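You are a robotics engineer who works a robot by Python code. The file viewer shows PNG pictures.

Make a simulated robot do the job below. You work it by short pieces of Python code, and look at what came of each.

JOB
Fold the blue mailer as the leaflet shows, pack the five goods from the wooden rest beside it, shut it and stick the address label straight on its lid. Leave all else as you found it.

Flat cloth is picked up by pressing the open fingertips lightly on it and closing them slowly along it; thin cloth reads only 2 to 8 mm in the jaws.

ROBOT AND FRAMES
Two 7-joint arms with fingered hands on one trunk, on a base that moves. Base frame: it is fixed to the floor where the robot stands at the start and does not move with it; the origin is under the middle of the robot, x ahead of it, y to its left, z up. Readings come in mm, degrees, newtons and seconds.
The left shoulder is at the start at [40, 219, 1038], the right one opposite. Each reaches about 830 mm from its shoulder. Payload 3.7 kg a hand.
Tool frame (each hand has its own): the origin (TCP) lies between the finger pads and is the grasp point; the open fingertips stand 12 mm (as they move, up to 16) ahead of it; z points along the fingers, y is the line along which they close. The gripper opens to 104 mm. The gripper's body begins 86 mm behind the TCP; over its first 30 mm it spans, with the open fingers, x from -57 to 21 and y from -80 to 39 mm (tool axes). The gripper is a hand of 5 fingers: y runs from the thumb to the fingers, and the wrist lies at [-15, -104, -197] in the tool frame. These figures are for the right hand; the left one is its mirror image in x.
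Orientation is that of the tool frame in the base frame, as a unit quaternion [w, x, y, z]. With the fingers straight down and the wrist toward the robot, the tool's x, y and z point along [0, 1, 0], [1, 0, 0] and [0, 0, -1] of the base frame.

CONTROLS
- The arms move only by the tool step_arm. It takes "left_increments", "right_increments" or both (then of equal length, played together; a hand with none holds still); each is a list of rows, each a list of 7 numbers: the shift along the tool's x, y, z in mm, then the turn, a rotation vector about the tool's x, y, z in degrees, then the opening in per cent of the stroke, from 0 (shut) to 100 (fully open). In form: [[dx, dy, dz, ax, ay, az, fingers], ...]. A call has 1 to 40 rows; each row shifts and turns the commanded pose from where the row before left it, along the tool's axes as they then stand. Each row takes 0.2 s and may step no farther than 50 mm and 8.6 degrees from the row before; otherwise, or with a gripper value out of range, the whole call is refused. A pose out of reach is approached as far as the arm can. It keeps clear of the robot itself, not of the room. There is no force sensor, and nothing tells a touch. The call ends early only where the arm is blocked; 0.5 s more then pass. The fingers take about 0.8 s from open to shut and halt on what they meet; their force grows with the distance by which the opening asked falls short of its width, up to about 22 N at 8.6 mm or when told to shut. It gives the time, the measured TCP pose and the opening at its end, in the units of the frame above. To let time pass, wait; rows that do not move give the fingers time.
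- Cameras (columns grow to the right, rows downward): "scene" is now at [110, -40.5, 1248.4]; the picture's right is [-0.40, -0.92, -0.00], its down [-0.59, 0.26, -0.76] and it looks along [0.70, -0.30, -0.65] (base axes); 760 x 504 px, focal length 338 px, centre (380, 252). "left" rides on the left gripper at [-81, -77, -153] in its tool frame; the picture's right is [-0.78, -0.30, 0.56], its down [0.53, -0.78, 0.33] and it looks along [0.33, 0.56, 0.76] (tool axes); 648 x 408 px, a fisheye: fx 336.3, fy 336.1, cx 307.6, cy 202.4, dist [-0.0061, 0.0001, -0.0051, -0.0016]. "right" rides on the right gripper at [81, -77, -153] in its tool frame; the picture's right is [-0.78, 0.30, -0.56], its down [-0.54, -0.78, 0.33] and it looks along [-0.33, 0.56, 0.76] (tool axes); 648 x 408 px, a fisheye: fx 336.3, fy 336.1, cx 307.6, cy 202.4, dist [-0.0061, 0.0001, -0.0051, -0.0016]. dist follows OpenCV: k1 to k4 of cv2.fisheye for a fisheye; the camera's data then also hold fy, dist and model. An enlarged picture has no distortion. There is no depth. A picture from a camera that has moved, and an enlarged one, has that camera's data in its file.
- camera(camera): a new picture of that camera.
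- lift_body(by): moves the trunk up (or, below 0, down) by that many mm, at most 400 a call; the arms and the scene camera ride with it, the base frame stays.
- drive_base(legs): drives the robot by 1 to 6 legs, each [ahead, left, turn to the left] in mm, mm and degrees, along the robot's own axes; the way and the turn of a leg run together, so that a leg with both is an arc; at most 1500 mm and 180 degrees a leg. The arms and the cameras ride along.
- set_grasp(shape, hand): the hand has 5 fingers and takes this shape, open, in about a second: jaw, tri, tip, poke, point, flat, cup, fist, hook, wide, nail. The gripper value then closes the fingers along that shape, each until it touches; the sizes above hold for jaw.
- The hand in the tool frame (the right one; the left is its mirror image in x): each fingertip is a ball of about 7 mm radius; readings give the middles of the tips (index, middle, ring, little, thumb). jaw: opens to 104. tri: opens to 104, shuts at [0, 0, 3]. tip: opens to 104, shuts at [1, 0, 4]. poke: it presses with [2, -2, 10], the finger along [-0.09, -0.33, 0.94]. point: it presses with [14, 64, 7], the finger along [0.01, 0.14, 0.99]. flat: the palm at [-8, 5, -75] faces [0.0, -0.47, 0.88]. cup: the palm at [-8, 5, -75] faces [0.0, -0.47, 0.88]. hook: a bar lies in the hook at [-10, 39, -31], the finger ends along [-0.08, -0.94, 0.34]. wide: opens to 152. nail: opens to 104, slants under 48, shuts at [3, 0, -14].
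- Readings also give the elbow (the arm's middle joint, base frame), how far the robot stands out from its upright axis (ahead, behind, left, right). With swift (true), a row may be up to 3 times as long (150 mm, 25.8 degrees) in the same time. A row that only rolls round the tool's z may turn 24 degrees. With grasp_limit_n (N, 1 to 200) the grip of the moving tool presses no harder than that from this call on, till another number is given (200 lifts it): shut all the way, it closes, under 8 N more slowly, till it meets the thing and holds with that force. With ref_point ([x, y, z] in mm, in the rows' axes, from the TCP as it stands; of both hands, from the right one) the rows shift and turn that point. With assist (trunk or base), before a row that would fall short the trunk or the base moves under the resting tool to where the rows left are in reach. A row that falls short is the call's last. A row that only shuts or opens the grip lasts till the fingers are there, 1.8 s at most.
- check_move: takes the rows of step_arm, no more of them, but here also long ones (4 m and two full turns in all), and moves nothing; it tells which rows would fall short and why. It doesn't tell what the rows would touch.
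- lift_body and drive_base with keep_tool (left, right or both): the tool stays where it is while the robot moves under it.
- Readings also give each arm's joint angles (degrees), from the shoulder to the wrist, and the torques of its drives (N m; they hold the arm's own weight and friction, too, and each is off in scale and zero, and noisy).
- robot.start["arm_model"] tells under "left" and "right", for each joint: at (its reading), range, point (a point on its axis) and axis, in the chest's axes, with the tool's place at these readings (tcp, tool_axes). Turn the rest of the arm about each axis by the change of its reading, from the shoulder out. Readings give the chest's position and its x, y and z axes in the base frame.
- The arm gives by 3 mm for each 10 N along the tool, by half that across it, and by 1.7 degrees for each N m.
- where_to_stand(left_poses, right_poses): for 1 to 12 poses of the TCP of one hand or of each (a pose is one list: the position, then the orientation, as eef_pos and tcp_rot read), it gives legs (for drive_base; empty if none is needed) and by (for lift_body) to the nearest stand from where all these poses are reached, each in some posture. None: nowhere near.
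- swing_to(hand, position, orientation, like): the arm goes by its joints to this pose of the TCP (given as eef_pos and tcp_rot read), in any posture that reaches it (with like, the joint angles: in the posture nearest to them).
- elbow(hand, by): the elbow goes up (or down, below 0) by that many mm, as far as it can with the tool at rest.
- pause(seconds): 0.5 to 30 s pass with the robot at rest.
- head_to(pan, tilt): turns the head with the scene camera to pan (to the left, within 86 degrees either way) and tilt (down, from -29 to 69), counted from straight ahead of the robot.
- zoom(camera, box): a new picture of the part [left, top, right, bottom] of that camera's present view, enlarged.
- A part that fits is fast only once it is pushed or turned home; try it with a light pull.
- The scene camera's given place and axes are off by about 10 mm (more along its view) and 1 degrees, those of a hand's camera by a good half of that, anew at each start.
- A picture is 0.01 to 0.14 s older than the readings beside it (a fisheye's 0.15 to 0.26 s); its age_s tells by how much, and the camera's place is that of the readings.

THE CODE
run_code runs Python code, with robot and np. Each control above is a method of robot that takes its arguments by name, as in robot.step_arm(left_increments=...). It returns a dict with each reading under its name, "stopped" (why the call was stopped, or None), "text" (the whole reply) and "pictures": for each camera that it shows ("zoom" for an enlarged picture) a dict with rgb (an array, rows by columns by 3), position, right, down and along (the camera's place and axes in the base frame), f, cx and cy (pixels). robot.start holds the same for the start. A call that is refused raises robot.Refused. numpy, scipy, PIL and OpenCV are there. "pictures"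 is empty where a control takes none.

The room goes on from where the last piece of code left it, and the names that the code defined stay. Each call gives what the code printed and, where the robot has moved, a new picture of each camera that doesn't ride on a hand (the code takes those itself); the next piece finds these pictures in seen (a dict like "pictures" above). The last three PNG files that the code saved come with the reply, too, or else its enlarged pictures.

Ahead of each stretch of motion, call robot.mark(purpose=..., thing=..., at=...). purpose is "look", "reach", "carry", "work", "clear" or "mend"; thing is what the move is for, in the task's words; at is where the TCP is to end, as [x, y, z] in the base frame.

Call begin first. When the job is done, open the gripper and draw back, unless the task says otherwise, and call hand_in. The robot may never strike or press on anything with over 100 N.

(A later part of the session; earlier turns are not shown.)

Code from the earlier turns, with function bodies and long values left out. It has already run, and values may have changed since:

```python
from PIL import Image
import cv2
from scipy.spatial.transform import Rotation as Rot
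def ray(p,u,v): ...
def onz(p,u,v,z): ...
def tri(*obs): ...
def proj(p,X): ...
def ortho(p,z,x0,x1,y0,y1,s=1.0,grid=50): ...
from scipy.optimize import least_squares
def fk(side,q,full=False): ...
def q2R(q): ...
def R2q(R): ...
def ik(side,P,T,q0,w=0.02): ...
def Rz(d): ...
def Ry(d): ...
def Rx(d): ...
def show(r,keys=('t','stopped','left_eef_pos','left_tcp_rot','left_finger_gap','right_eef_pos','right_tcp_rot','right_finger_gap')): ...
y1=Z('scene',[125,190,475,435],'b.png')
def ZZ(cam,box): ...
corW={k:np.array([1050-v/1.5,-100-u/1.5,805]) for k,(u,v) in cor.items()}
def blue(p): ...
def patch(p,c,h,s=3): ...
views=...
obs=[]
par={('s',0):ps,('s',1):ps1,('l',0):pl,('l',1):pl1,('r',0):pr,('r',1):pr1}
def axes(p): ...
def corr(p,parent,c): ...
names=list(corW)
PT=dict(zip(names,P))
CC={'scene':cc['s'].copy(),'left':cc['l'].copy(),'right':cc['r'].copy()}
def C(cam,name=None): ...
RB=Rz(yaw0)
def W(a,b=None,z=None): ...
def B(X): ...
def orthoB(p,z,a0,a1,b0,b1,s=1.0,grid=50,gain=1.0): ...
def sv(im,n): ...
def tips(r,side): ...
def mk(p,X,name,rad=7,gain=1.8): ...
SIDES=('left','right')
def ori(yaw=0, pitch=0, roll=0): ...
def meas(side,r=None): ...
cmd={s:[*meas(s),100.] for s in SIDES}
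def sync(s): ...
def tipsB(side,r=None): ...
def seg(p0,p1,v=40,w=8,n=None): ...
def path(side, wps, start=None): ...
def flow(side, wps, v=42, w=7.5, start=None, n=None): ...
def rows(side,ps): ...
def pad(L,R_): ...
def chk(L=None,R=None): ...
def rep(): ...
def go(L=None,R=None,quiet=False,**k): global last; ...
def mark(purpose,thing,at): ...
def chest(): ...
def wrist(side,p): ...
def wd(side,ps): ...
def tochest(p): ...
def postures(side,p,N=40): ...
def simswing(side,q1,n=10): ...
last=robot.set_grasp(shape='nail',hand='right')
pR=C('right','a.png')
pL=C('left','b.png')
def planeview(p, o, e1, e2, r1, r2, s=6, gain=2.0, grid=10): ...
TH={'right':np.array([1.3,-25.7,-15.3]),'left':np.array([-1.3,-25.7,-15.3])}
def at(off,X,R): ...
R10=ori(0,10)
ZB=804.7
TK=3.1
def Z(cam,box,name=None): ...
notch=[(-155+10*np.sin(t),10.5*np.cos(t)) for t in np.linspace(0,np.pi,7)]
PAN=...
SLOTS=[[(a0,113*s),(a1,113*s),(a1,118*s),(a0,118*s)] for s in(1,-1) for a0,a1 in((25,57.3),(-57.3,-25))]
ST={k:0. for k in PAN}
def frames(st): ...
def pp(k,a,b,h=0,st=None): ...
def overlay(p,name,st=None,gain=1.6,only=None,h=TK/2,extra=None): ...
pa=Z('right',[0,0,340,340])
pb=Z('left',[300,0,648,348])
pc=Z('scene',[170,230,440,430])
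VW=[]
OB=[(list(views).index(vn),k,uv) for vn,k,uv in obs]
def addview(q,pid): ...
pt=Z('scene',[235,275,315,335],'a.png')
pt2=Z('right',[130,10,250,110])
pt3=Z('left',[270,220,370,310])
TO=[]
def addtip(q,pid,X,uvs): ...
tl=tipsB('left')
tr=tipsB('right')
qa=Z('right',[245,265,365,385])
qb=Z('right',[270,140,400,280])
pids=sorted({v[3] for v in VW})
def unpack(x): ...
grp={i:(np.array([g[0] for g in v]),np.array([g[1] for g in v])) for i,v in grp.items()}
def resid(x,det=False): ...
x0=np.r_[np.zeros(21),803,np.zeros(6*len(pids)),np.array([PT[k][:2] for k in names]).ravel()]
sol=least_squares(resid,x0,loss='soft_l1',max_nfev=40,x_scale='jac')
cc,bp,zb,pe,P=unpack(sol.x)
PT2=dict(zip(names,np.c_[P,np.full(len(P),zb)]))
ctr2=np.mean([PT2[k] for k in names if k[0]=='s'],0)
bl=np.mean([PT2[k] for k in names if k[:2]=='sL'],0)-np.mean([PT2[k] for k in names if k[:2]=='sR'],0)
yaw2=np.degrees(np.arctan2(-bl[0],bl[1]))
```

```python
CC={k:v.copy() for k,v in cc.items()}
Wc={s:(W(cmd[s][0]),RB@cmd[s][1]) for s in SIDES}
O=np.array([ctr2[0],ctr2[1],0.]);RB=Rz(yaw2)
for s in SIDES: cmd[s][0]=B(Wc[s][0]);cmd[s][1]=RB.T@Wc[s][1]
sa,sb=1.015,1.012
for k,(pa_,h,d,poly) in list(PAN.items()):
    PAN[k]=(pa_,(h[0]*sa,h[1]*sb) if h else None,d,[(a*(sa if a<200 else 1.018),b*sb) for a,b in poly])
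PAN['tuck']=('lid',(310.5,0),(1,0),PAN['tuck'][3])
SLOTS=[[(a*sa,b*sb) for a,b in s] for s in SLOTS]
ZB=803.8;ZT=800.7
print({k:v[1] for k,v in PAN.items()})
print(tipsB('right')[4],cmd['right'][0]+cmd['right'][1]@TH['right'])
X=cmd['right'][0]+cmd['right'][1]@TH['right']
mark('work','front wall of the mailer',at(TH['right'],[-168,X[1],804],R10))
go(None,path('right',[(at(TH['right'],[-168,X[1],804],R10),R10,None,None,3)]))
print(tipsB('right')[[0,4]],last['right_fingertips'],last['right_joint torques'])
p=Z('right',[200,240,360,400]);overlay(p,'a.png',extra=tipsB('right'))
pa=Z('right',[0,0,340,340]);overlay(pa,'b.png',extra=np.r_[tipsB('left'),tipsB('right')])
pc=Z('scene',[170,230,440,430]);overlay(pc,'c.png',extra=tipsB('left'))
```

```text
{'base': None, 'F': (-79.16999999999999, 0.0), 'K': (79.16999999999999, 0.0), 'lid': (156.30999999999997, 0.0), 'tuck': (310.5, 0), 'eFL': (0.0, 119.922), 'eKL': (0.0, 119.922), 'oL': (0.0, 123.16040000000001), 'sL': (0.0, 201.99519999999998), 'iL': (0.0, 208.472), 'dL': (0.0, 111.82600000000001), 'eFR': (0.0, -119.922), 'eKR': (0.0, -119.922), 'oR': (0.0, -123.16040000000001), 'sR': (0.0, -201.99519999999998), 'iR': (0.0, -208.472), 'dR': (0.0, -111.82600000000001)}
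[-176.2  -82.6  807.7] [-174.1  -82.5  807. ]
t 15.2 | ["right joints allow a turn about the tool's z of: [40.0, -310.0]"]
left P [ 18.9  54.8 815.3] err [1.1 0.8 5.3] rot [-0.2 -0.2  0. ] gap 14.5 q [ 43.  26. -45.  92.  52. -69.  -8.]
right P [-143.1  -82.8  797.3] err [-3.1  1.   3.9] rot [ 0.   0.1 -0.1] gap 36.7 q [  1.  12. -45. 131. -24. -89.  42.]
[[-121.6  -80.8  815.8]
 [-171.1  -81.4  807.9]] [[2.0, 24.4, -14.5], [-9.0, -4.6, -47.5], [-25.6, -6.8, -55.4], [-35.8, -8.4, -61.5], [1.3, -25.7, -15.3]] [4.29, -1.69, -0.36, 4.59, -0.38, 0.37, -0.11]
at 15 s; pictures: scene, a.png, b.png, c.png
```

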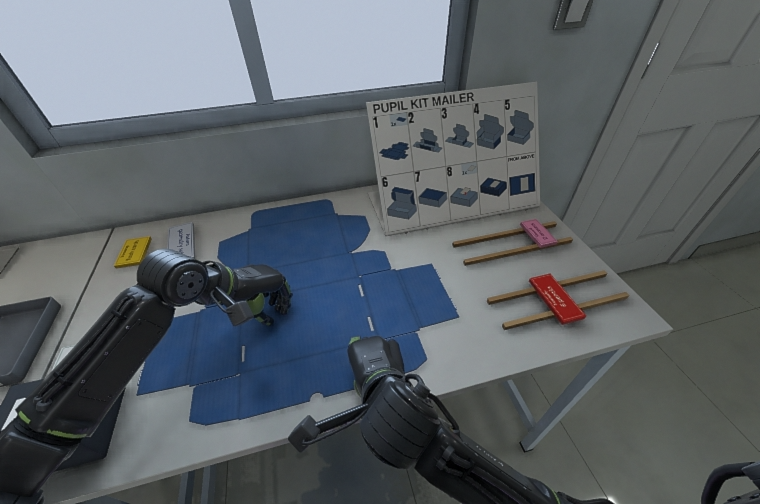

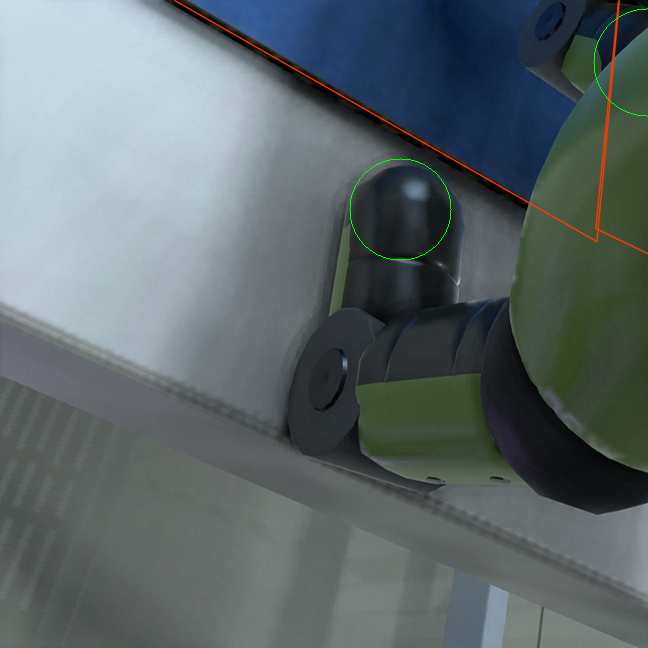

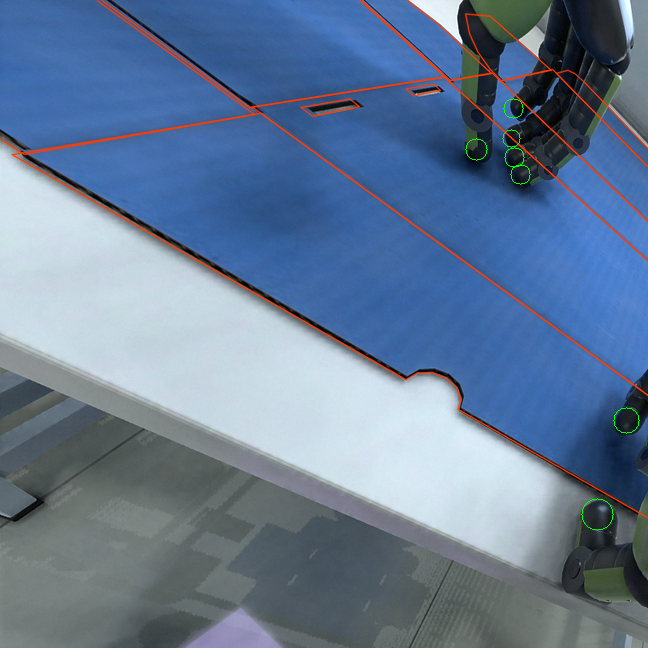

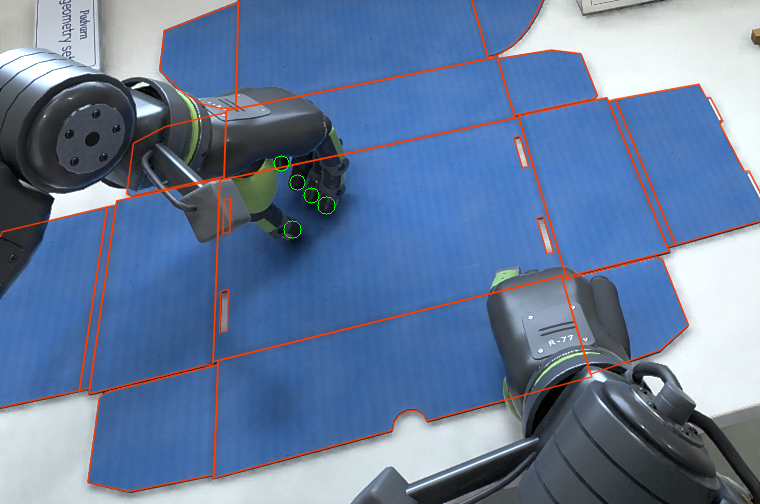

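```python
bT=X[1]
def th(a,b,z,R=None,side='right'): return at(TH[side],[a,b,z],R if R is not None else R10)
mark('work','front wall of the mailer',th(-157,bT,805))
go(None,path('right',[(th(-157,bT,805),None,None,4)]))
print(tipsB('right')[[0,4]],last['right_joint torques'])
p=Z('right',[200,240,360,400]);overlay(p,'a.png',extra=tipsB('right'))
pc=Z('scene',[170,230,440,430]);overlay(pc,'c.png',extra=tipsB('left'))
```

```text
t 16.3 | ["right joints allow a turn about the tool's z of: [40.0, -300.0]"]
left P [ 18.8  54.5 815.1] err [1.  0.5 5.1] rot [-0.2 -0.3  0. ] gap 15.8 q [ 43.  26. -45.  92.  52. -69.  -8.]
right P [-132.6  -82.8  798.4] err [-3.6  0.9  4. ] rot [ 0.   0.2 -0.2] gap 36.7 q [  3.  12. -44. 129. -22. -89.  41.]
[[-111.   -80.9  816.8]
 [-161.3  -80.3  806.9]] [5.53, -1.4, 0.31, 4.01, -0.79, 0.67, -0.05]
at 16 s; pictures: scene, a.png, c.png
```

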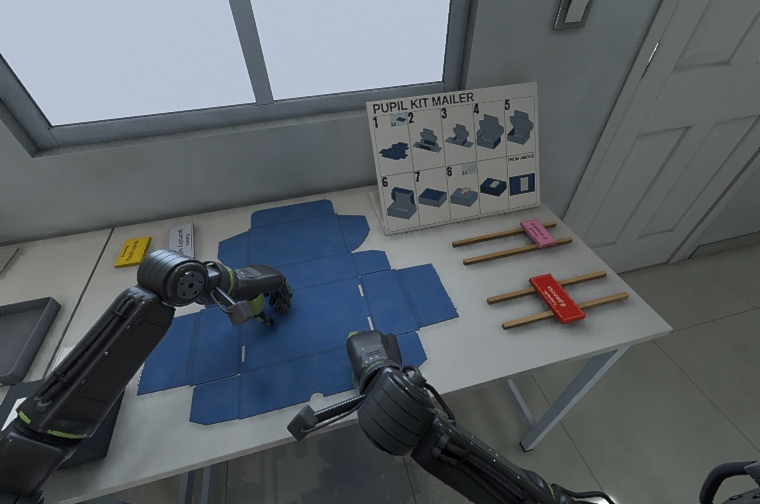

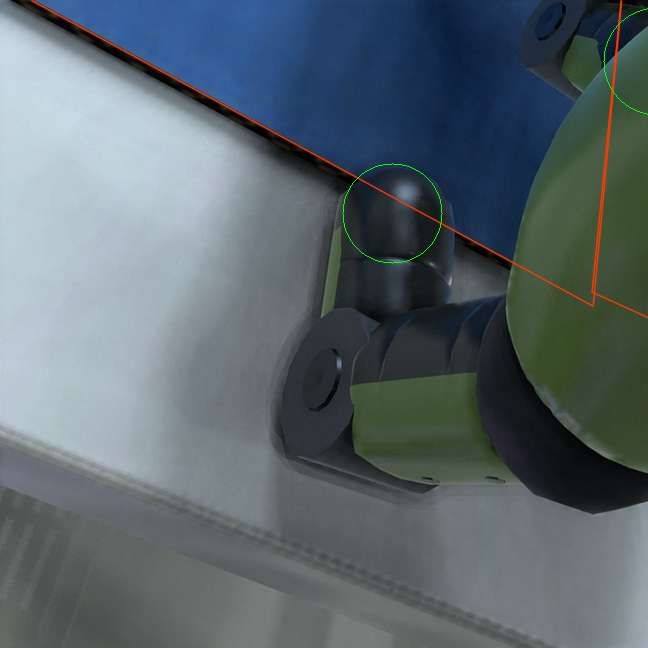

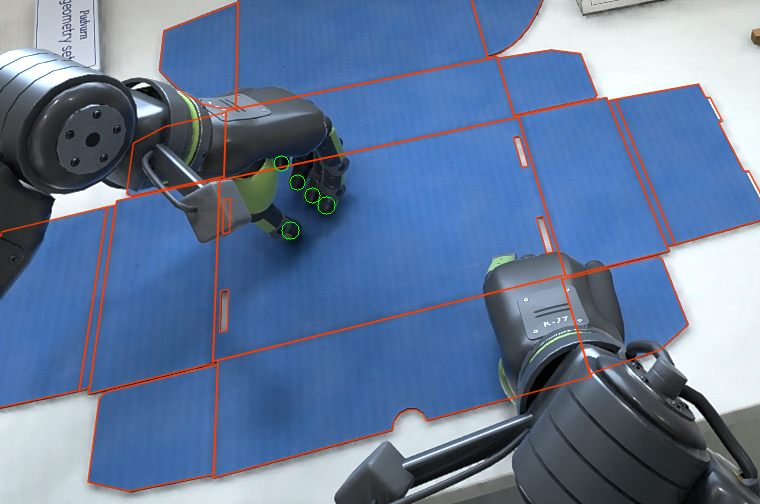

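```python
mark('work','front wall of the mailer',th(-153,bT,826))
go(None,path('right',[(th(-156.5,bT,811),None,None,3),(th(-155.5,bT,818),None,None,4),(th(-153,bT,826),None,None,5)]))
print(tipsB('right')[[0,4]],last['right_joint torques'])
p=Z('right',[100,140,360,400]);overlay(p,'a.png',extra=tipsB('right'))
pc=Z('scene',[170,230,440,430]);overlay(pc,'c.png',extra=tipsB('left'))
```

```text
t 18.2 | ["right joints allow a turn about the tool's z of: [40.0, -280.0]"]
left P [ 20.9  54.4 815.1] err [3.  0.3 5.1] rot [-0.2 -0.1  0. ] gap 14.4 q [ 43.  26. -45.  92.  52. -69.  -8.]
right P [-126.1  -83.5  816.3] err [-1.   0.2  0.9] rot [-0.1  0.1 -0.1] gap 35.9 q [  6.  12. -45. 131. -20. -93.  42.]
[[-104.5  -81.5  834.8]
 [-154.6  -82.3  826. ]] [5.83, -2.14, 0.2, 5.32, -0.56, 0.49, -0.12]
at 18 s; pictures: scene, a.png, c.png
```

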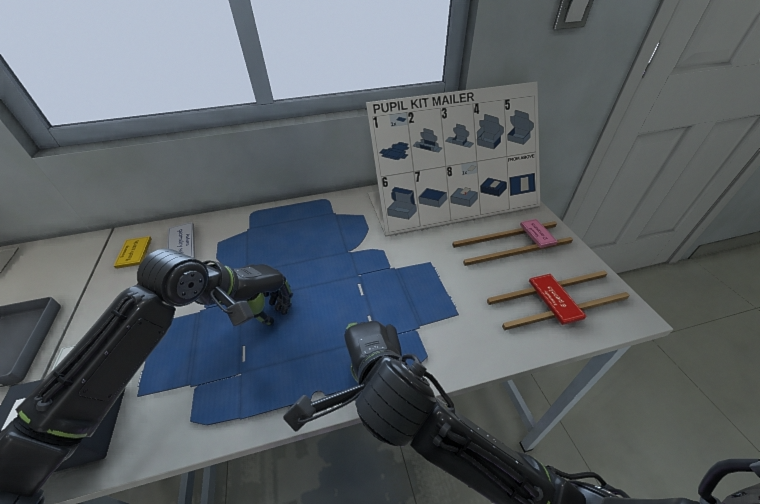

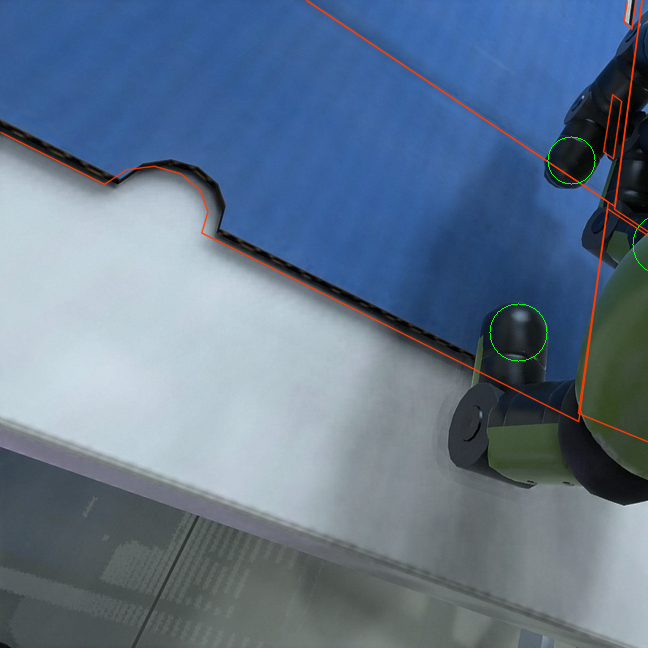

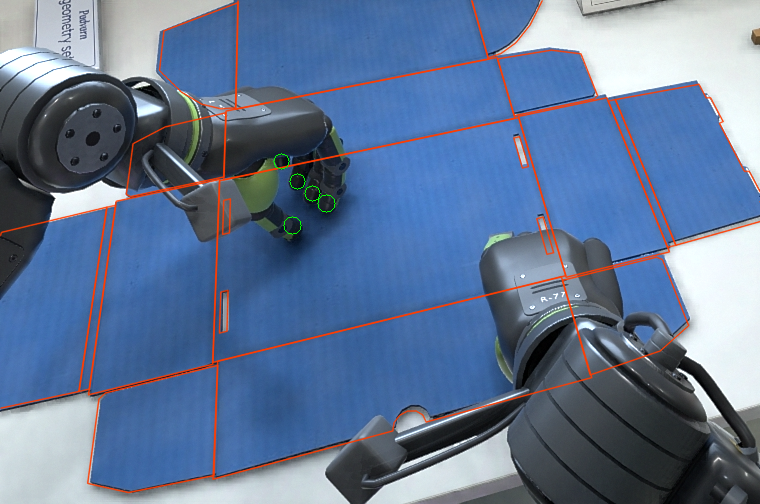

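```python
ps_=C('scene')
p=Z('scene',[0,250,760,504])
sv(orthoB(p,ZT,-300,120,-560,480,1.1,50,1.3),'a.png')
pq=Z('left',[300,200,648,408],'b.png')
R25=ori(0,25)
test=flow('right',[(th(-235,-100,828,R25),R25),(th(-228,-100,790,R25),),(th(-198,-100,791,R25),),(th(-185,-100,845,R25),),(th(-120,-100,870),R10)])
print(wd('right',test));chk(None,test)
print(chest())
```

```text
[255. 239. 242. 271. 282. 272. 250. 249. 262. 289.]
check 10 : right hand would fall short: row 3 (row 3: the arm would meet the robot's body; short by 9.0 mm and 5.0 degrees; another posture of the arm reaches the last pose; with assist the robot looks for a place from which the rows are in reach)
right fingertips at the last pose, as now bent (base frame): [[540.0, -511.0, 879.0], [505.0, -518.0, 906.0], [498.0, -533.0, 913.0], [494.0, -543.0, 920.0], [490.0, -505.0, 871.0]]
(array([-503.4,  -25.8, 1148. ]), array([[ 1., -0.,  0.],
       [ 0.,  1.,  0.],
       [-0., -0.,  1.]]))
at 18 s; pictures: scene, a.png, b.png
```

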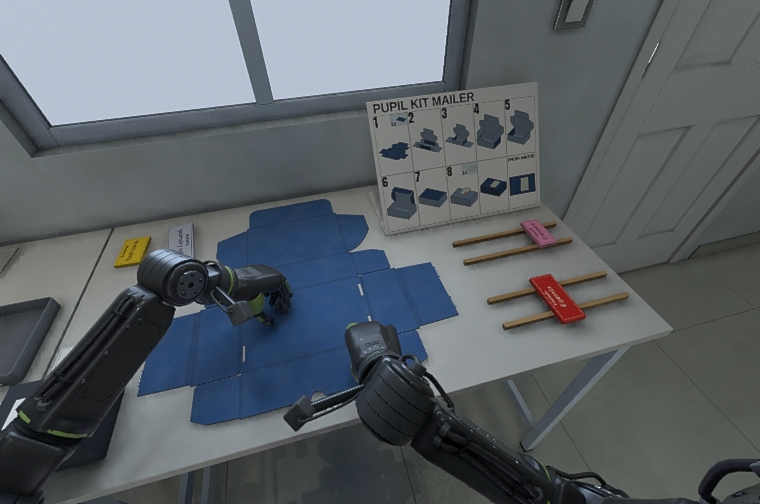

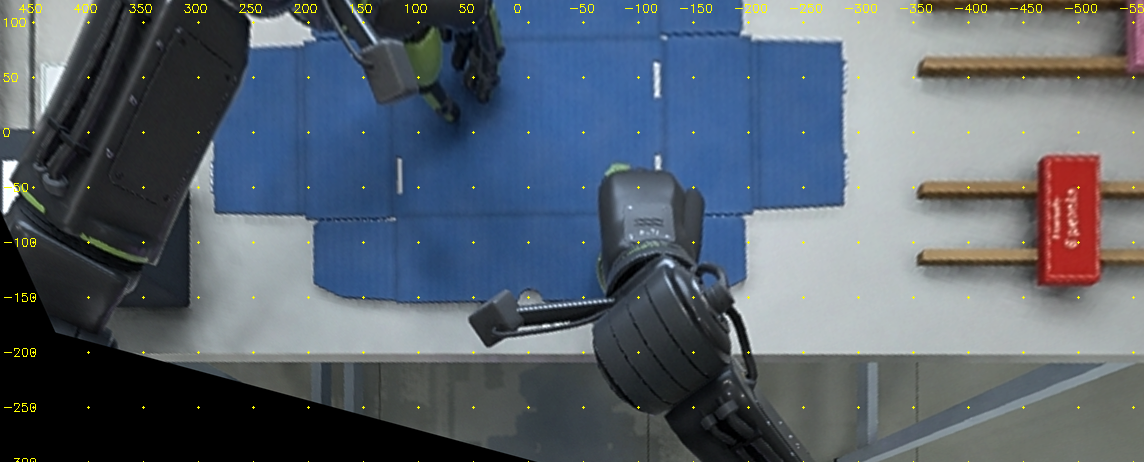

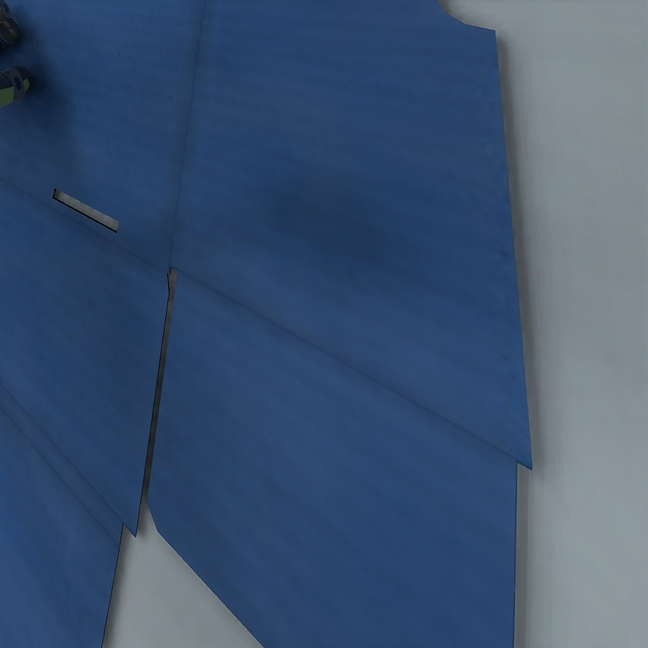

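```python
def edgefit(pics,params,st=None,panels=None,rad=(8,4,2.5)):
    st=dict(st or ST)
    E=[]
    for k,v in PAN.items():
        if panels and k not in panels:continue
        if k=='base':continue
        poly=v[3];c=np.mean(poly,0)
        for u,w in zip(poly,poly[1:]):
            u=np.array(u);w=np.array(w);l=np.linalg.norm(w-u)
            if l<12:continue
            n=np.array([-(w-u)[1],(w-u)[0]])/l
            if n@((u+w)/2-c)<0:n=-n
            for t in np.arange(4,l-3,6):E.append((k,u+(w-u)*t/l,n))
    for s in SLOTS:
        c=np.mean(s,0)
        for u,w in zip(s,s[1:]+s[:1]):
            u=np.array(u);w=np.array(w);l=np.linalg.norm(w-u);n=np.array([-(w-u)[1],(w-u)[0]])/l
            if n@((u+w)/2-c)>0:n=-n
            for t in (np.arange(4,l-3,6) if l>10 else [l/2]):E.append(('base',u+(w-u)*t/l,n))
    ks=[e[0] for e in E];X0=np.array([[*e[1],TK/2] for e in E]);N0=np.array([[*e[2],0] for e in E])
    def pts(st,X):
        Fm=frames(st);Rr=np.array([Fm[k][0] for k in ks]);t=np.array([Fm[k][1] for k in ks])
        return W(np.einsum('nij,nj->ni',Rr,X)+t)
    for rd in rad:
        M=[]
        for p in pics:
            ds=np.linspace(-rd-2,rd+2,41);H_,W_=p['rgb'].shape[:2]
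            U=np.stack([proj(p,pts(st,X0+N0*d)) for d in ds],1).astype(np.float32)
            v=cv2.remap(blue(p),U[...,0],U[...,1],cv2.INTER_LINEAR,borderValue=-1)
            A=pts(st,X0);ok=((A-p['position'])@p['along']>30)&(v.min(1)>=0)
            tang=proj(p,pts(st,X0+np.cross(N0,[0,0,1])))-proj(p,A);tang/=np.linalg.norm(tang,axis=1)[:,None]+1e-9
            I=[];UV=[]
            for i in np.where(ok)[0]:
                j=np.where((v[i,:-1]>=0.5)&(v[i,1:]<0.5))[0]
                if len(j)==1 and v[i,0]>0.7 and v[i,j[0]:].min()<0.1:
                    j=j[0];f=(v[i,j]-0.5)/(v[i,j]-v[i,j+1]);I.append(i);UV.append(U[i,j]*(1-f)+U[i,j+1]*f)
            if I:M.append((p,np.array(I),np.array(UV),np.stack([-tang[I,1],tang[I,0]],1),np.linalg.norm(A[I]-p['position'],axis=1)/p['f']))
        x0=np.array([st[k] for k in params])
        def f(x):
            s=dict(st);s.update(zip(params,x));A=pts(s,X0)
            return np.concatenate([((proj(p,A[I])-UV)*n).sum(1)*sc for p,I,UV,n,sc in M]+[(x-x0)*0.02])
        so=least_squares(f,x0,loss='soft_l1',f_scale=0.5);st.update(zip(params,map(float,so.x)))
    print({k:round(st[k],1) for k in params},[len(m[1]) for m in M],'res',np.median(np.abs(so.fun)).round(2))
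    return st
pa=Z('right',[0,40,300,340]);pc=Z('scene',[125,190,475,435]);pl_=C('left')
ST=edgefit([pa,pc,pq,pl_],['a','b','yaw','F'])
overlay(pa,'a.png');overlay(pq,'b.png');overlay(pc,'c.png')
```

```text
{'a': 2.9, 'b': -0.9, 'yaw': 0.6, 'F': -0.2} [57, 292, 66, 89] res 0.52
at 18 s; pictures: a.png, b.png, c.png
```

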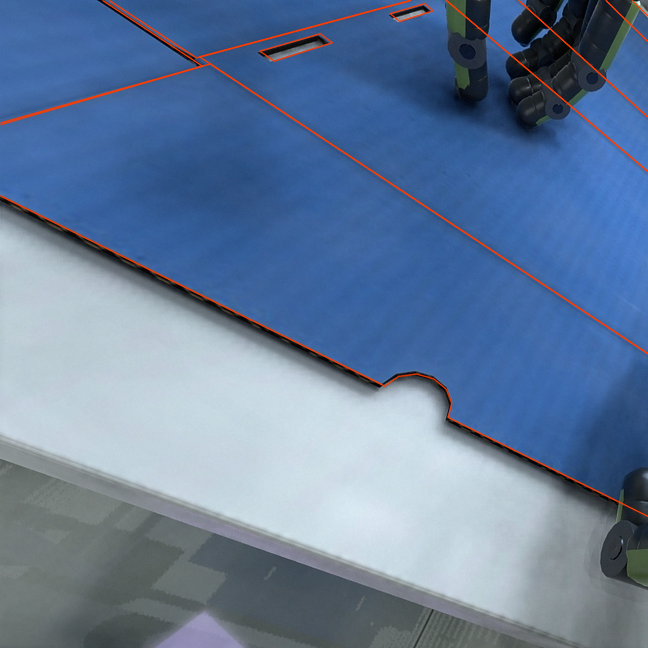

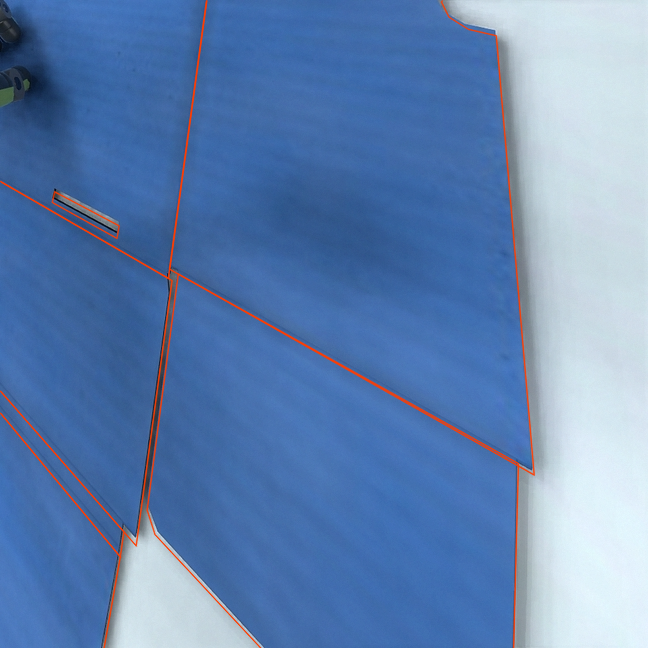

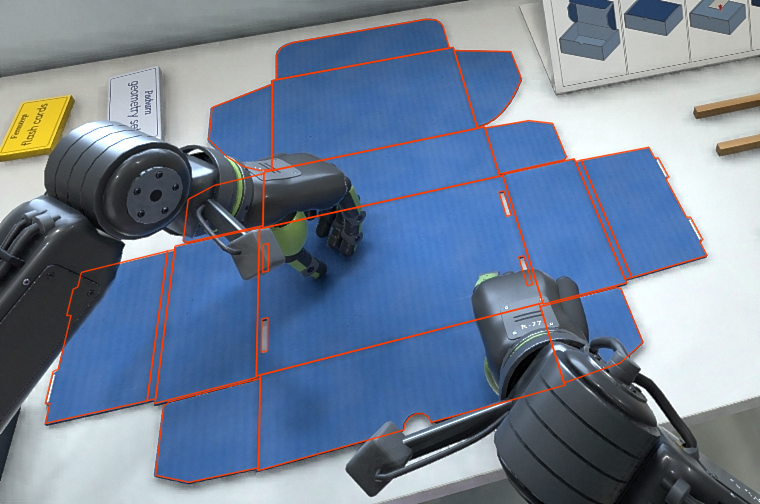

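```python
Pl=cmd['left'][0].copy()
L=path('left',[(Pl+[-25,-25,-1],None,None,8)])
R_=flow('right',[(th(-202,-100,832,R25),R25)],v=12,w=4)
chk(L,R_)
mark('carry','blue mailer',L[-1][0]+[-130,0,0])
go(L,R_)
pc=Z('scene',[125,190,475,470])
ST.update(a=ST['a']-25,b=ST['b']-25)
ST=edgefit([pc],['a','b','yaw'],rad=(14,8,3))
overlay(pc,'c.png')
```

```text
check 5 : every row is in reach
left fingertips at the last pose, as now bent (base frame): [[626.0, -410.0, 806.0], [640.0, -401.0, 806.0], [654.0, -393.0, 810.0], [668.0, -386.0, 822.0], [614.0, -382.0, 807.0]]
right fingertips at the last pose, as now bent (base frame): [[455.0, -500.0, 853.0], [414.0, -505.0, 871.0], [406.0, -520.0, 877.0], [400.0, -530.0, 883.0], [409.0, -493.0, 833.0]]
t 19.8 | ["left joints allow a turn about the tool's z of: [160.0, -100.0]", "right joints allow a turn about the tool's z of: [50.0, -340.0]"]
left P [ -4.9  30.  815.6] err [2.3 0.9 6.6] rot [-0.1 -0.3  0. ] gap 16.0 q [ 41.  25. -46.  98.  48. -71.  -2.]
right P [-174.8 -101.5  830.2] err [-2.5 -0.2  1.2] rot [-0.2 -0.1 -0.2] gap 35.9 q [ -7.  22. -54. 139. -44. -80.  52.]
{'a': -15.0, 'b': -20.4, 'yaw': 0.8} [12] res 0.1
at 20 s; pictures: scene, c.png
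```

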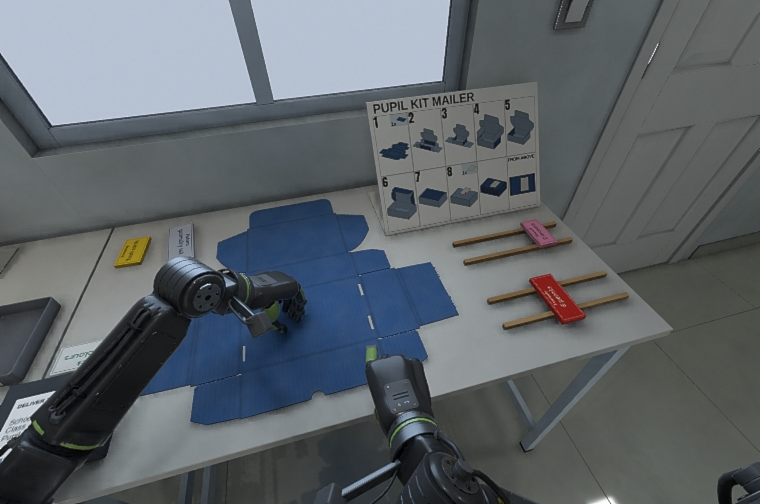

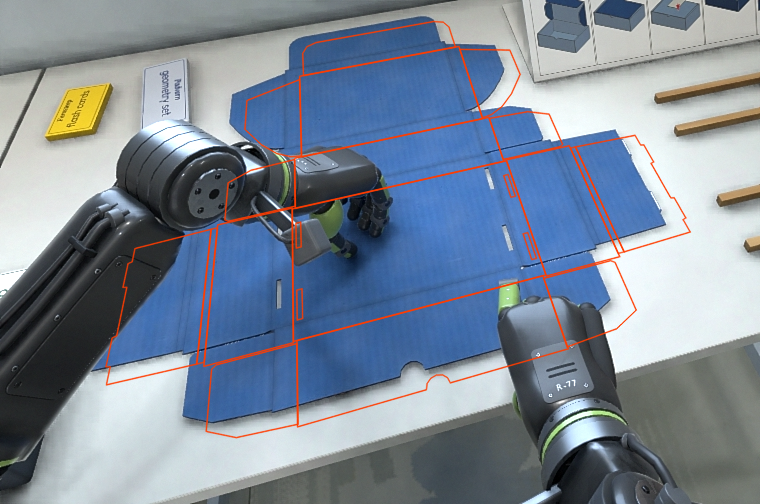

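```python
ST.update(a=2.9,b=-0.9,yaw=0.6)
FP={'left':np.array([2.8,58.5,3.2]),'right':np.array([-2.6,58.5,3.2])}   # between index and middle tip, jaw open
RH=ori(-75,-5)
def fp(a,b,z,R,side): return at(FP[side],[a,b,z],R)
L=flow('left',[(fp(22,15,832,RH,'left'),RH,100)],v=12,w=6)
L=path('left',[(cmd['left'][0]+[0,0,14],None,30,14)])
L+=flow('left',[(fp(25,15,826,RH,'left'),RH,100)],v=14,w=6,start=L[-1])
L+=path('left',[(fp(25,15,812,RH,'left'),None,None,8),(fp(25,15,805,RH,'left'),None,None,4)],start=L[-1])
chk(L)
mark('mend','blue mailer',L[-1][0])
go(L);print(last['left_fingertips'],tipsB('left'))
mark('carry','blue mailer',L[-1][0]+[-25,-25,0])
go(path('left',[(cmd['left'][0]+[-25,-25,0],None,None,8)]));print(tipsB('left'))
pc=Z('scene',[125,190,475,470])
ST.update(a=ST['a']-25,b=ST['b']-25)
ST=edgefit([pc],['a','b','yaw'],rad=(14,8,3))
overlay(pc,'c.png')
p=Z('right',[60,0,260,150],'a.png')
```

```text
check 10 : every row is in reach
left fingertips at the last pose, as now bent (base frame): [[638.0, -371.0, 809.0], [655.0, -369.0, 809.0], [671.0, -368.0, 813.0], [687.0, -369.0, 825.0], [640.0, -339.0, 812.0]]
t 22.3 | ["left joints allow a turn about the tool's z of: [90.0, -120.0]"]
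left P [  9.5  68.2 817.8] err [ 2.3 -2.1  4.5] rot [-1.  -0.5  0.3] gap 94.4 q [ 49.  26. -47.  83.  70. -77. -37.]
right P [-175.1 -100.1  830.7] err [-2.8  1.2  1.7] rot [-0.2  0.1 -0.2] gap 35.9 q [ -7.  22. -54. 140. -44. -80.  52.]
[[-6.2, 58.3, 3.2], [10.5, 58.2, 4.2], [27.0, 58.6, 0.4], [44.3, 56.9, -18.7], [0.4, -60.3, 1.0]] [[ 18.9  10.7 810.6]
 [ 34.9  15.2 809.7]
 [ 51.   18.9 813.5]
 [ 67.5  23.9 832.8]
 [ -6.  126.4 820.9]]
t 23.6 | ["left joints allow a turn about the tool's z of: [140.0, -110.0]"]
left P [-13.6  45.  818.7] err [ 4.2 -0.3  5.4] rot [-1.  -0.9  0.4] gap 95.0 q [ 47.  26. -48.  90.  67. -76. -31.]
right P [-174.9 -100.   830.7] err [-2.6  1.3  1.7] rot [-0.2  0.1 -0.2] gap 35.9 q [ -7.  22. -54. 140. -44. -80.  52.]
[[ -4.1 -12.6 811.6]
 [ 12.6  -9.6 810.8]
 [ 28.   -4.2 814.7]
 [ 44.4   0.8 834.1]
 [-29.2 103.1 821.7]]
{'a': -7.4, 'b': -13.8, 'yaw': -1.5} [40] res 0.92
at 25 s; pictures: scene, c.png, a.png
```

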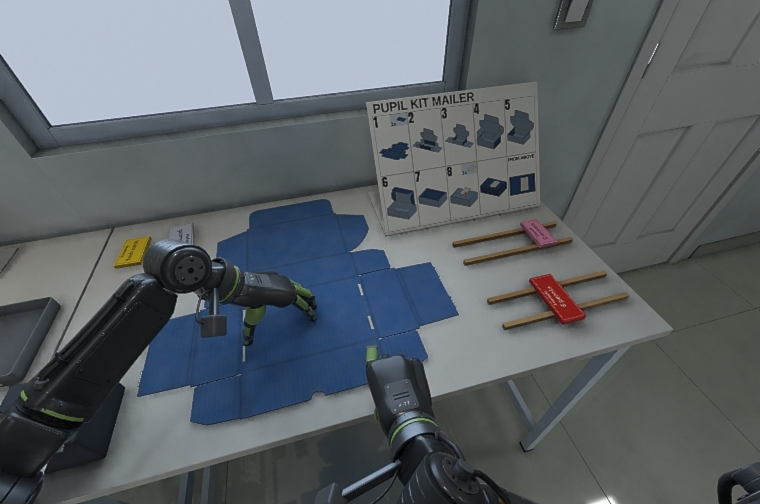

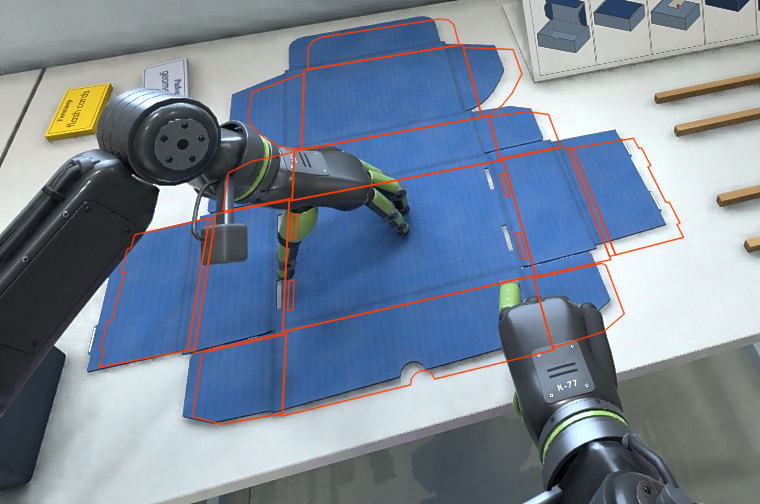

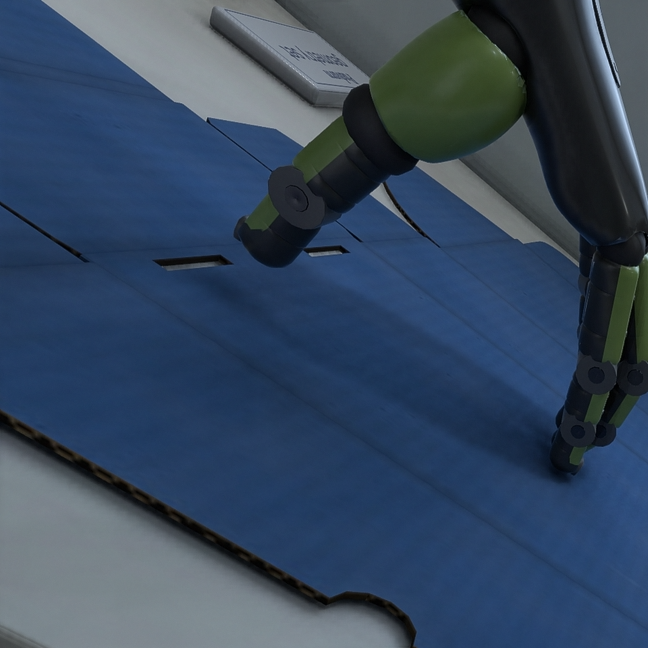

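```python
ST.update(a=2.9,b=-0.9,yaw=0.6)
IX={'right':np.array([2.0,24.4,-14.5]),'left':np.array([-2.0,24.4,-14.5])}
RL=ori(-5,-5);RR=ori(5,-10)
L=flow('left',[(cmd['left'][0]+[2,4,22],),(fp(85,205,838,RL,'left'),RL),(fp(93,228,822,RL,'left'),)],n=12)
L+=path('left',[(fp(93,228,804.5,RL,'left'),None,None,None,3)],start=L[-1])
R_=flow('right',[(cmd['right'][0]+[40,-20,25],ori(0,18)),(at(IX['right'],[75,-225,845],RR),RR),(at(IX['right'],[97,-232,822],RR),)],n=12)
R_+=path('right',[(at(IX['right'],[97,-232,805],RR),None,None,None,3)],start=R_[-1])
chk(L,R_)
L2=path('left',[(fp(82,228,804.5,RL,'left'),None,None,None,2),(fp(-73,203,804.5,RL,'left'),None,None,None,10)],start=L[-1])
R2=path('right',[(at(IX['right'],[86,-232,805],RR),None,None,None,2),(at(IX['right'],[-72,-257,805],RR),None,None,None,10)],start=R_[-1])
chk(L+L2,R_+R2)
mark('reach','blue mailer',R_[-1][0])
go(L,R_);print(tipsB('left'),tipsB('right')[[0,4]])
pc=Z('scene',[100,190,500,470]);overlay(pc,'c.png')
p=C('right');overlay(p,'a.png',extra=tipsB('right'))
p=C('left');overlay(p,'b.png',extra=tipsB('left'))
```

```text
check 15 : every row is in reach
left fingertips at the last pose, as now bent (base frame): [[747.0, -220.0, 805.0], [751.0, -203.0, 804.0], [755.0, -188.0, 807.0], [759.0, -171.0, 827.0], [634.0, -187.0, 817.0]]
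right fingertips at the last pose, as now bent (base frame): [[687.0, -666.0, 805.0], [664.0, -676.0, 843.0], [662.0, -692.0, 851.0], [661.0, -703.0, 858.0], [637.0, -663.0, 815.0]]
check 27 : every row is in reach
left fingertips at the last pose, as now bent (base frame): [[578.0, -221.0, 805.0], [583.0, -205.0, 804.0], [587.0, -189.0, 807.0], [590.0, -172.0, 827.0], [465.0, -189.0, 817.0]]
right fingertips at the last pose, as now bent (base frame): [[517.0, -667.0, 805.0], [493.0, -677.0, 843.0], [491.0, -693.0, 851.0], [491.0, -704.0, 858.0], [467.0, -665.0, 815.0]]
t 30.8 | ["left joints allow a turn about the tool's z of: [110.0, -150.0]", "right joints allow a turn about the tool's z of: [110.0, -80.0]"]
left P [ 35.9 231.1 816.3] err [0.9 0.8 3.5] rot [-0.4 -0.8 -0.2] gap 93.9 q [ 36.  40. -35.  97.  38. -76.  26.]
right P [  67.8 -235.9  797. ] err [-3.   0.4  2. ] rot [-0.2 -0.2 -0.1] gap 36.7 q [ 37.  20. -22.  83.  24. -85.  14.]
[[ 93.  219.6 808.9]
 [ 94.4 236.8 809.4]
 [ 96.5 252.7 811.5]
 [ 97.8 270.  830.5]
 [-24.1 237.  819.7]] [[  94.4 -231.4  807.3]
 [  44.2 -236.6  815.8]]
at 32 s; pictures: scene, c.png, a.png, b.png
```

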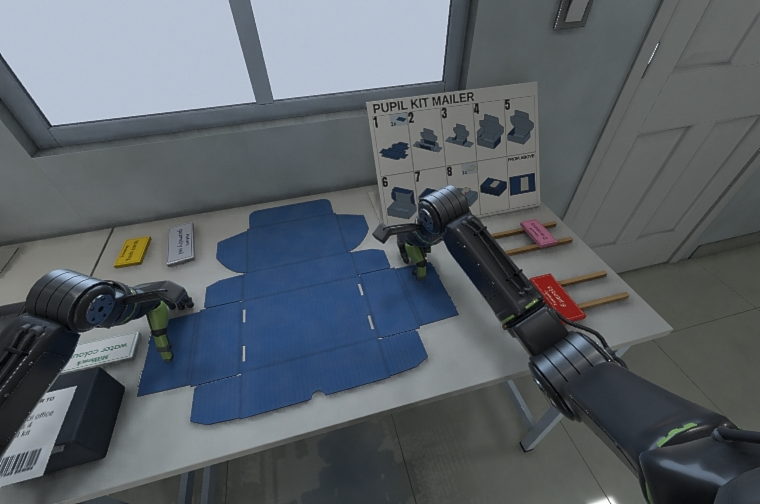

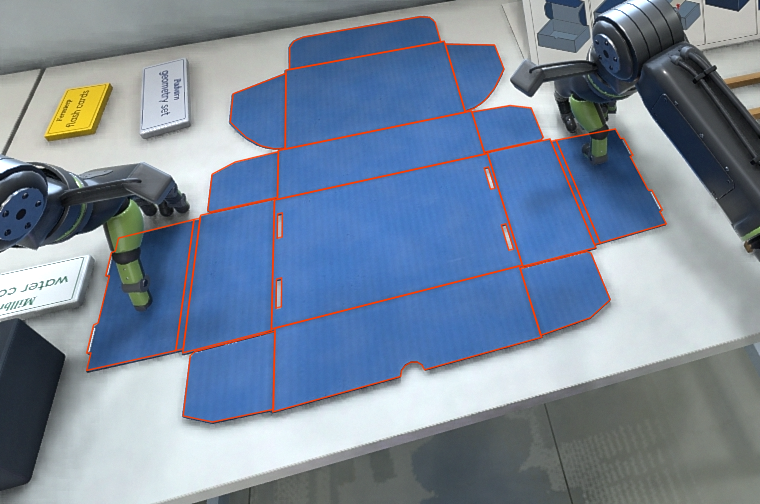

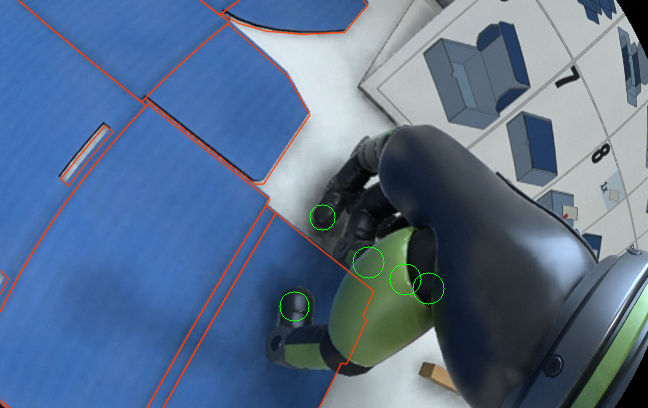

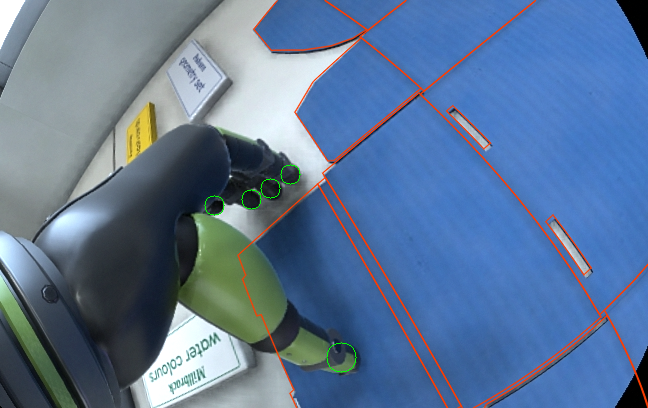

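```python
mark('carry','blue mailer',R2[-1][0])
go(L2[:5],R2[:5]);print(tipsB('left')[:2],tipsB('right')[0],B(last['left_elbow']))
pc=Z('scene',[100,190,500,490])
ST.update(a=-42,b=-8,yaw=0)
ST=edgefit([pc],['a','b','yaw'],rad=(14,8,3));overlay(pc,'c.png')
```

```text
t 33.2 | ["left joints allow a turn about the tool's z of: [190.0, -60.0]", "right joints allow a turn about the tool's z of: [100.0, -120.0]"]
left P [-19.7 223.8 816.2] err [2.9 1.1 3.4] rot [-0.4 -0.9 -0. ] gap 96.8 q [ 29.  46. -34. 110.  37. -77.  34.]
right P [  13.7 -242.2  798. ] err [1.4 1.6 3. ] rot [ 0.1 -0.7 -0.1] gap 35.9 q [ 28.  24. -20.  99.  24. -90.  17.]
[[ 36.7 212.  808.8]
 [ 40.8 229.3 807.9]] [  40.3 -238.   806.4] [-344.4  412.8  955.7]
{'a': -40.1, 'b': -3.9, 'yaw': -0.4} [334] res 0.52
at 33 s; pictures: scene, c.png
```

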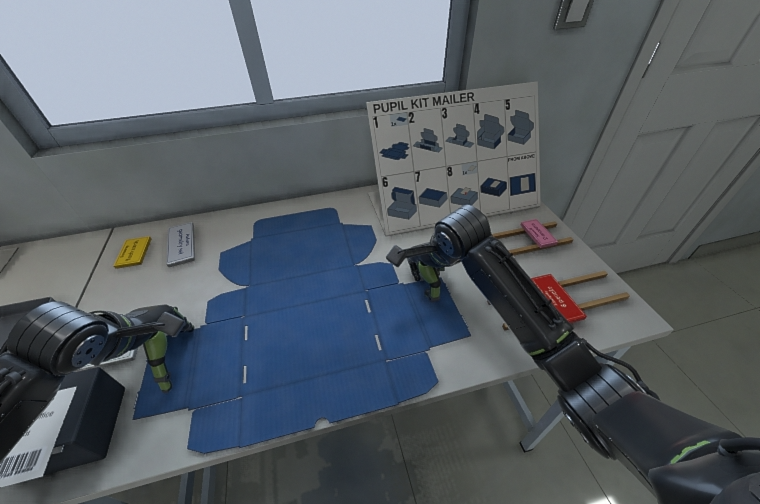

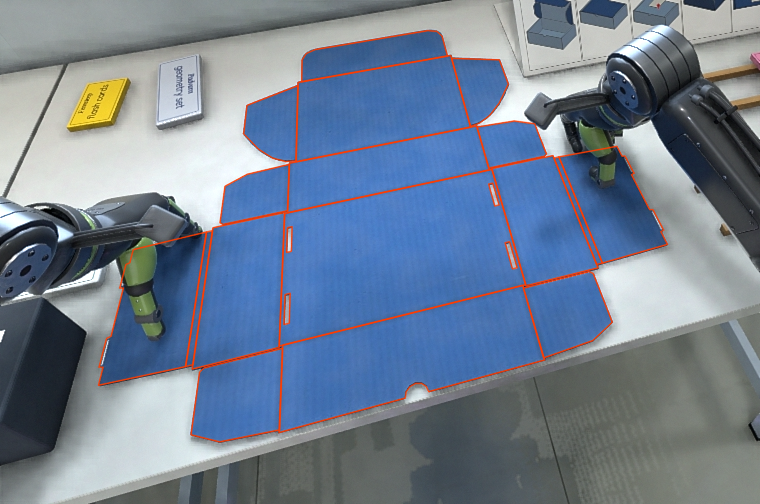

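```python
L=path('left',[(cmd['left'][0]+[-112,-13,0],None,None,None,7)])
R_=path('right',[(cmd['right'][0]+[-112,-13,0],None,None,None,7)])
go(L,R_);print(tipsB('left')[:2],tipsB('right')[0],B(last['left_elbow']))
pc=Z('scene',[60,190,520,504])
ST.update(a=-152,b=-11,yaw=0)
ST=edgefit([pc],['a','b','yaw'],rad=(14,8,3));overlay(pc,'c.png')
p=C('right');overlay(p,'a.png',extra=tipsB('right'))
```

```text
t 37.3 | ["left joints allow a turn about the tool's z of: [230.0, -40.0]", "right joints allow a turn about the tool's z of: [40.0, -220.0]"]
left P [-131.7  210.   816.1] err [2.8 0.2 3.3] rot [-0.3 -0.8 -0. ] gap 95.8 q [ 12.  56. -31. 134.  32. -79.  47.]
right P [-101.2 -256.2  797.9] err [-1.5  0.6  2.9] rot [-0.1 -0.3 -0.1] gap 35.7 q [  9.  32. -14. 123.  26. -94.  24.]
[[-74.4 198.6 809. ]
 [-73.7 216.2 808.3]] [ -73.2 -251.8  808.5] [-412.6  449.5  967.4]
{'a': -154.5, 'b': -16.2, 'yaw': -0.3} [295] res 0.79
at 38 s; pictures: scene, c.png, a.png
```

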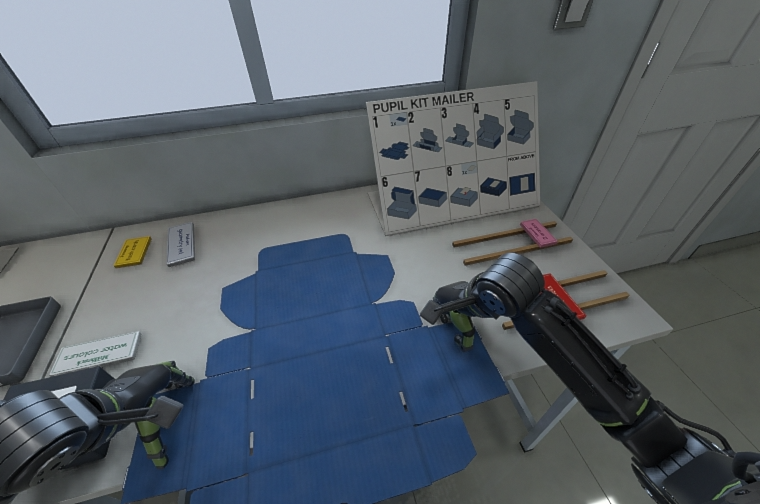

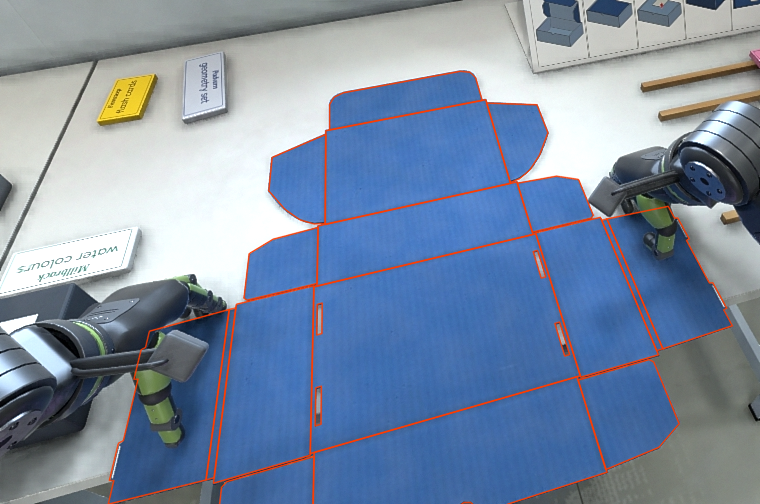

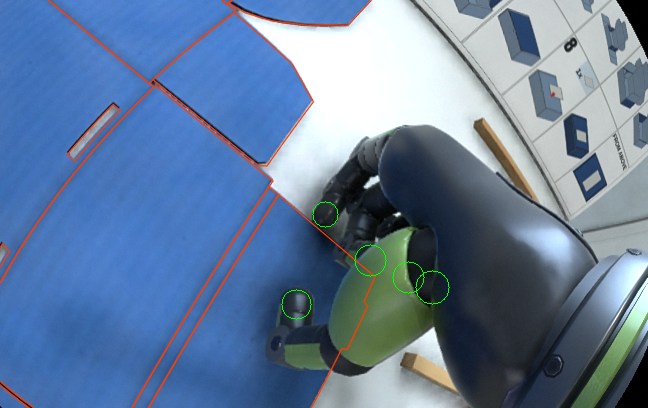

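```python
def resync_after(r0,r1,sides=SIDES):
    # carry the commanded poses along with a base or trunk move
    for s in sides:
        P0,R0=meas(s,r0);P1,R1=meas(s,r1);D=R1@R0.T
        cmd[s][0]=P1+D@(cmd[s][0]-P0);cmd[s][1]=D@cmd[s][1]
L=flow('left',[(cmd['left'][0]+[6,-3,24],),(fp(-20,90,840,ori(-45,-5),'left'),ori(-45,-5)),(fp(-10,0,835,RH,'left'),RH)])
R_=flow('right',[(cmd['right'][0]+[6,3,24],),(th(-150,-150,845,ori(0,10)),ori(0,10)),(th(-208,-105,835,R25),R25)],n=len(L))
print(wd('right',R_),wd('left',L));chk(L,R_)
```

```text
[326. 312. 295. 279. 267. 259. 252. 246. 242. 242.] [280. 294. 310. 328. 347. 366. 385. 404. 424. 445.]
check 10 : every row is in reach
left fingertips at the last pose, as now bent (base frame): [[607.0, -424.0, 836.0], [624.0, -422.0, 836.0], [640.0, -420.0, 838.0], [656.0, -418.0, 858.0], [598.0, -306.0, 848.0]]
right fingertips at the last pose, as now bent (base frame): [[448.0, -504.0, 856.0], [407.0, -509.0, 874.0], [399.0, -524.0, 880.0], [393.0, -535.0, 886.0], [402.0, -498.0, 835.0]]
at 40 s; pictures: scene
```

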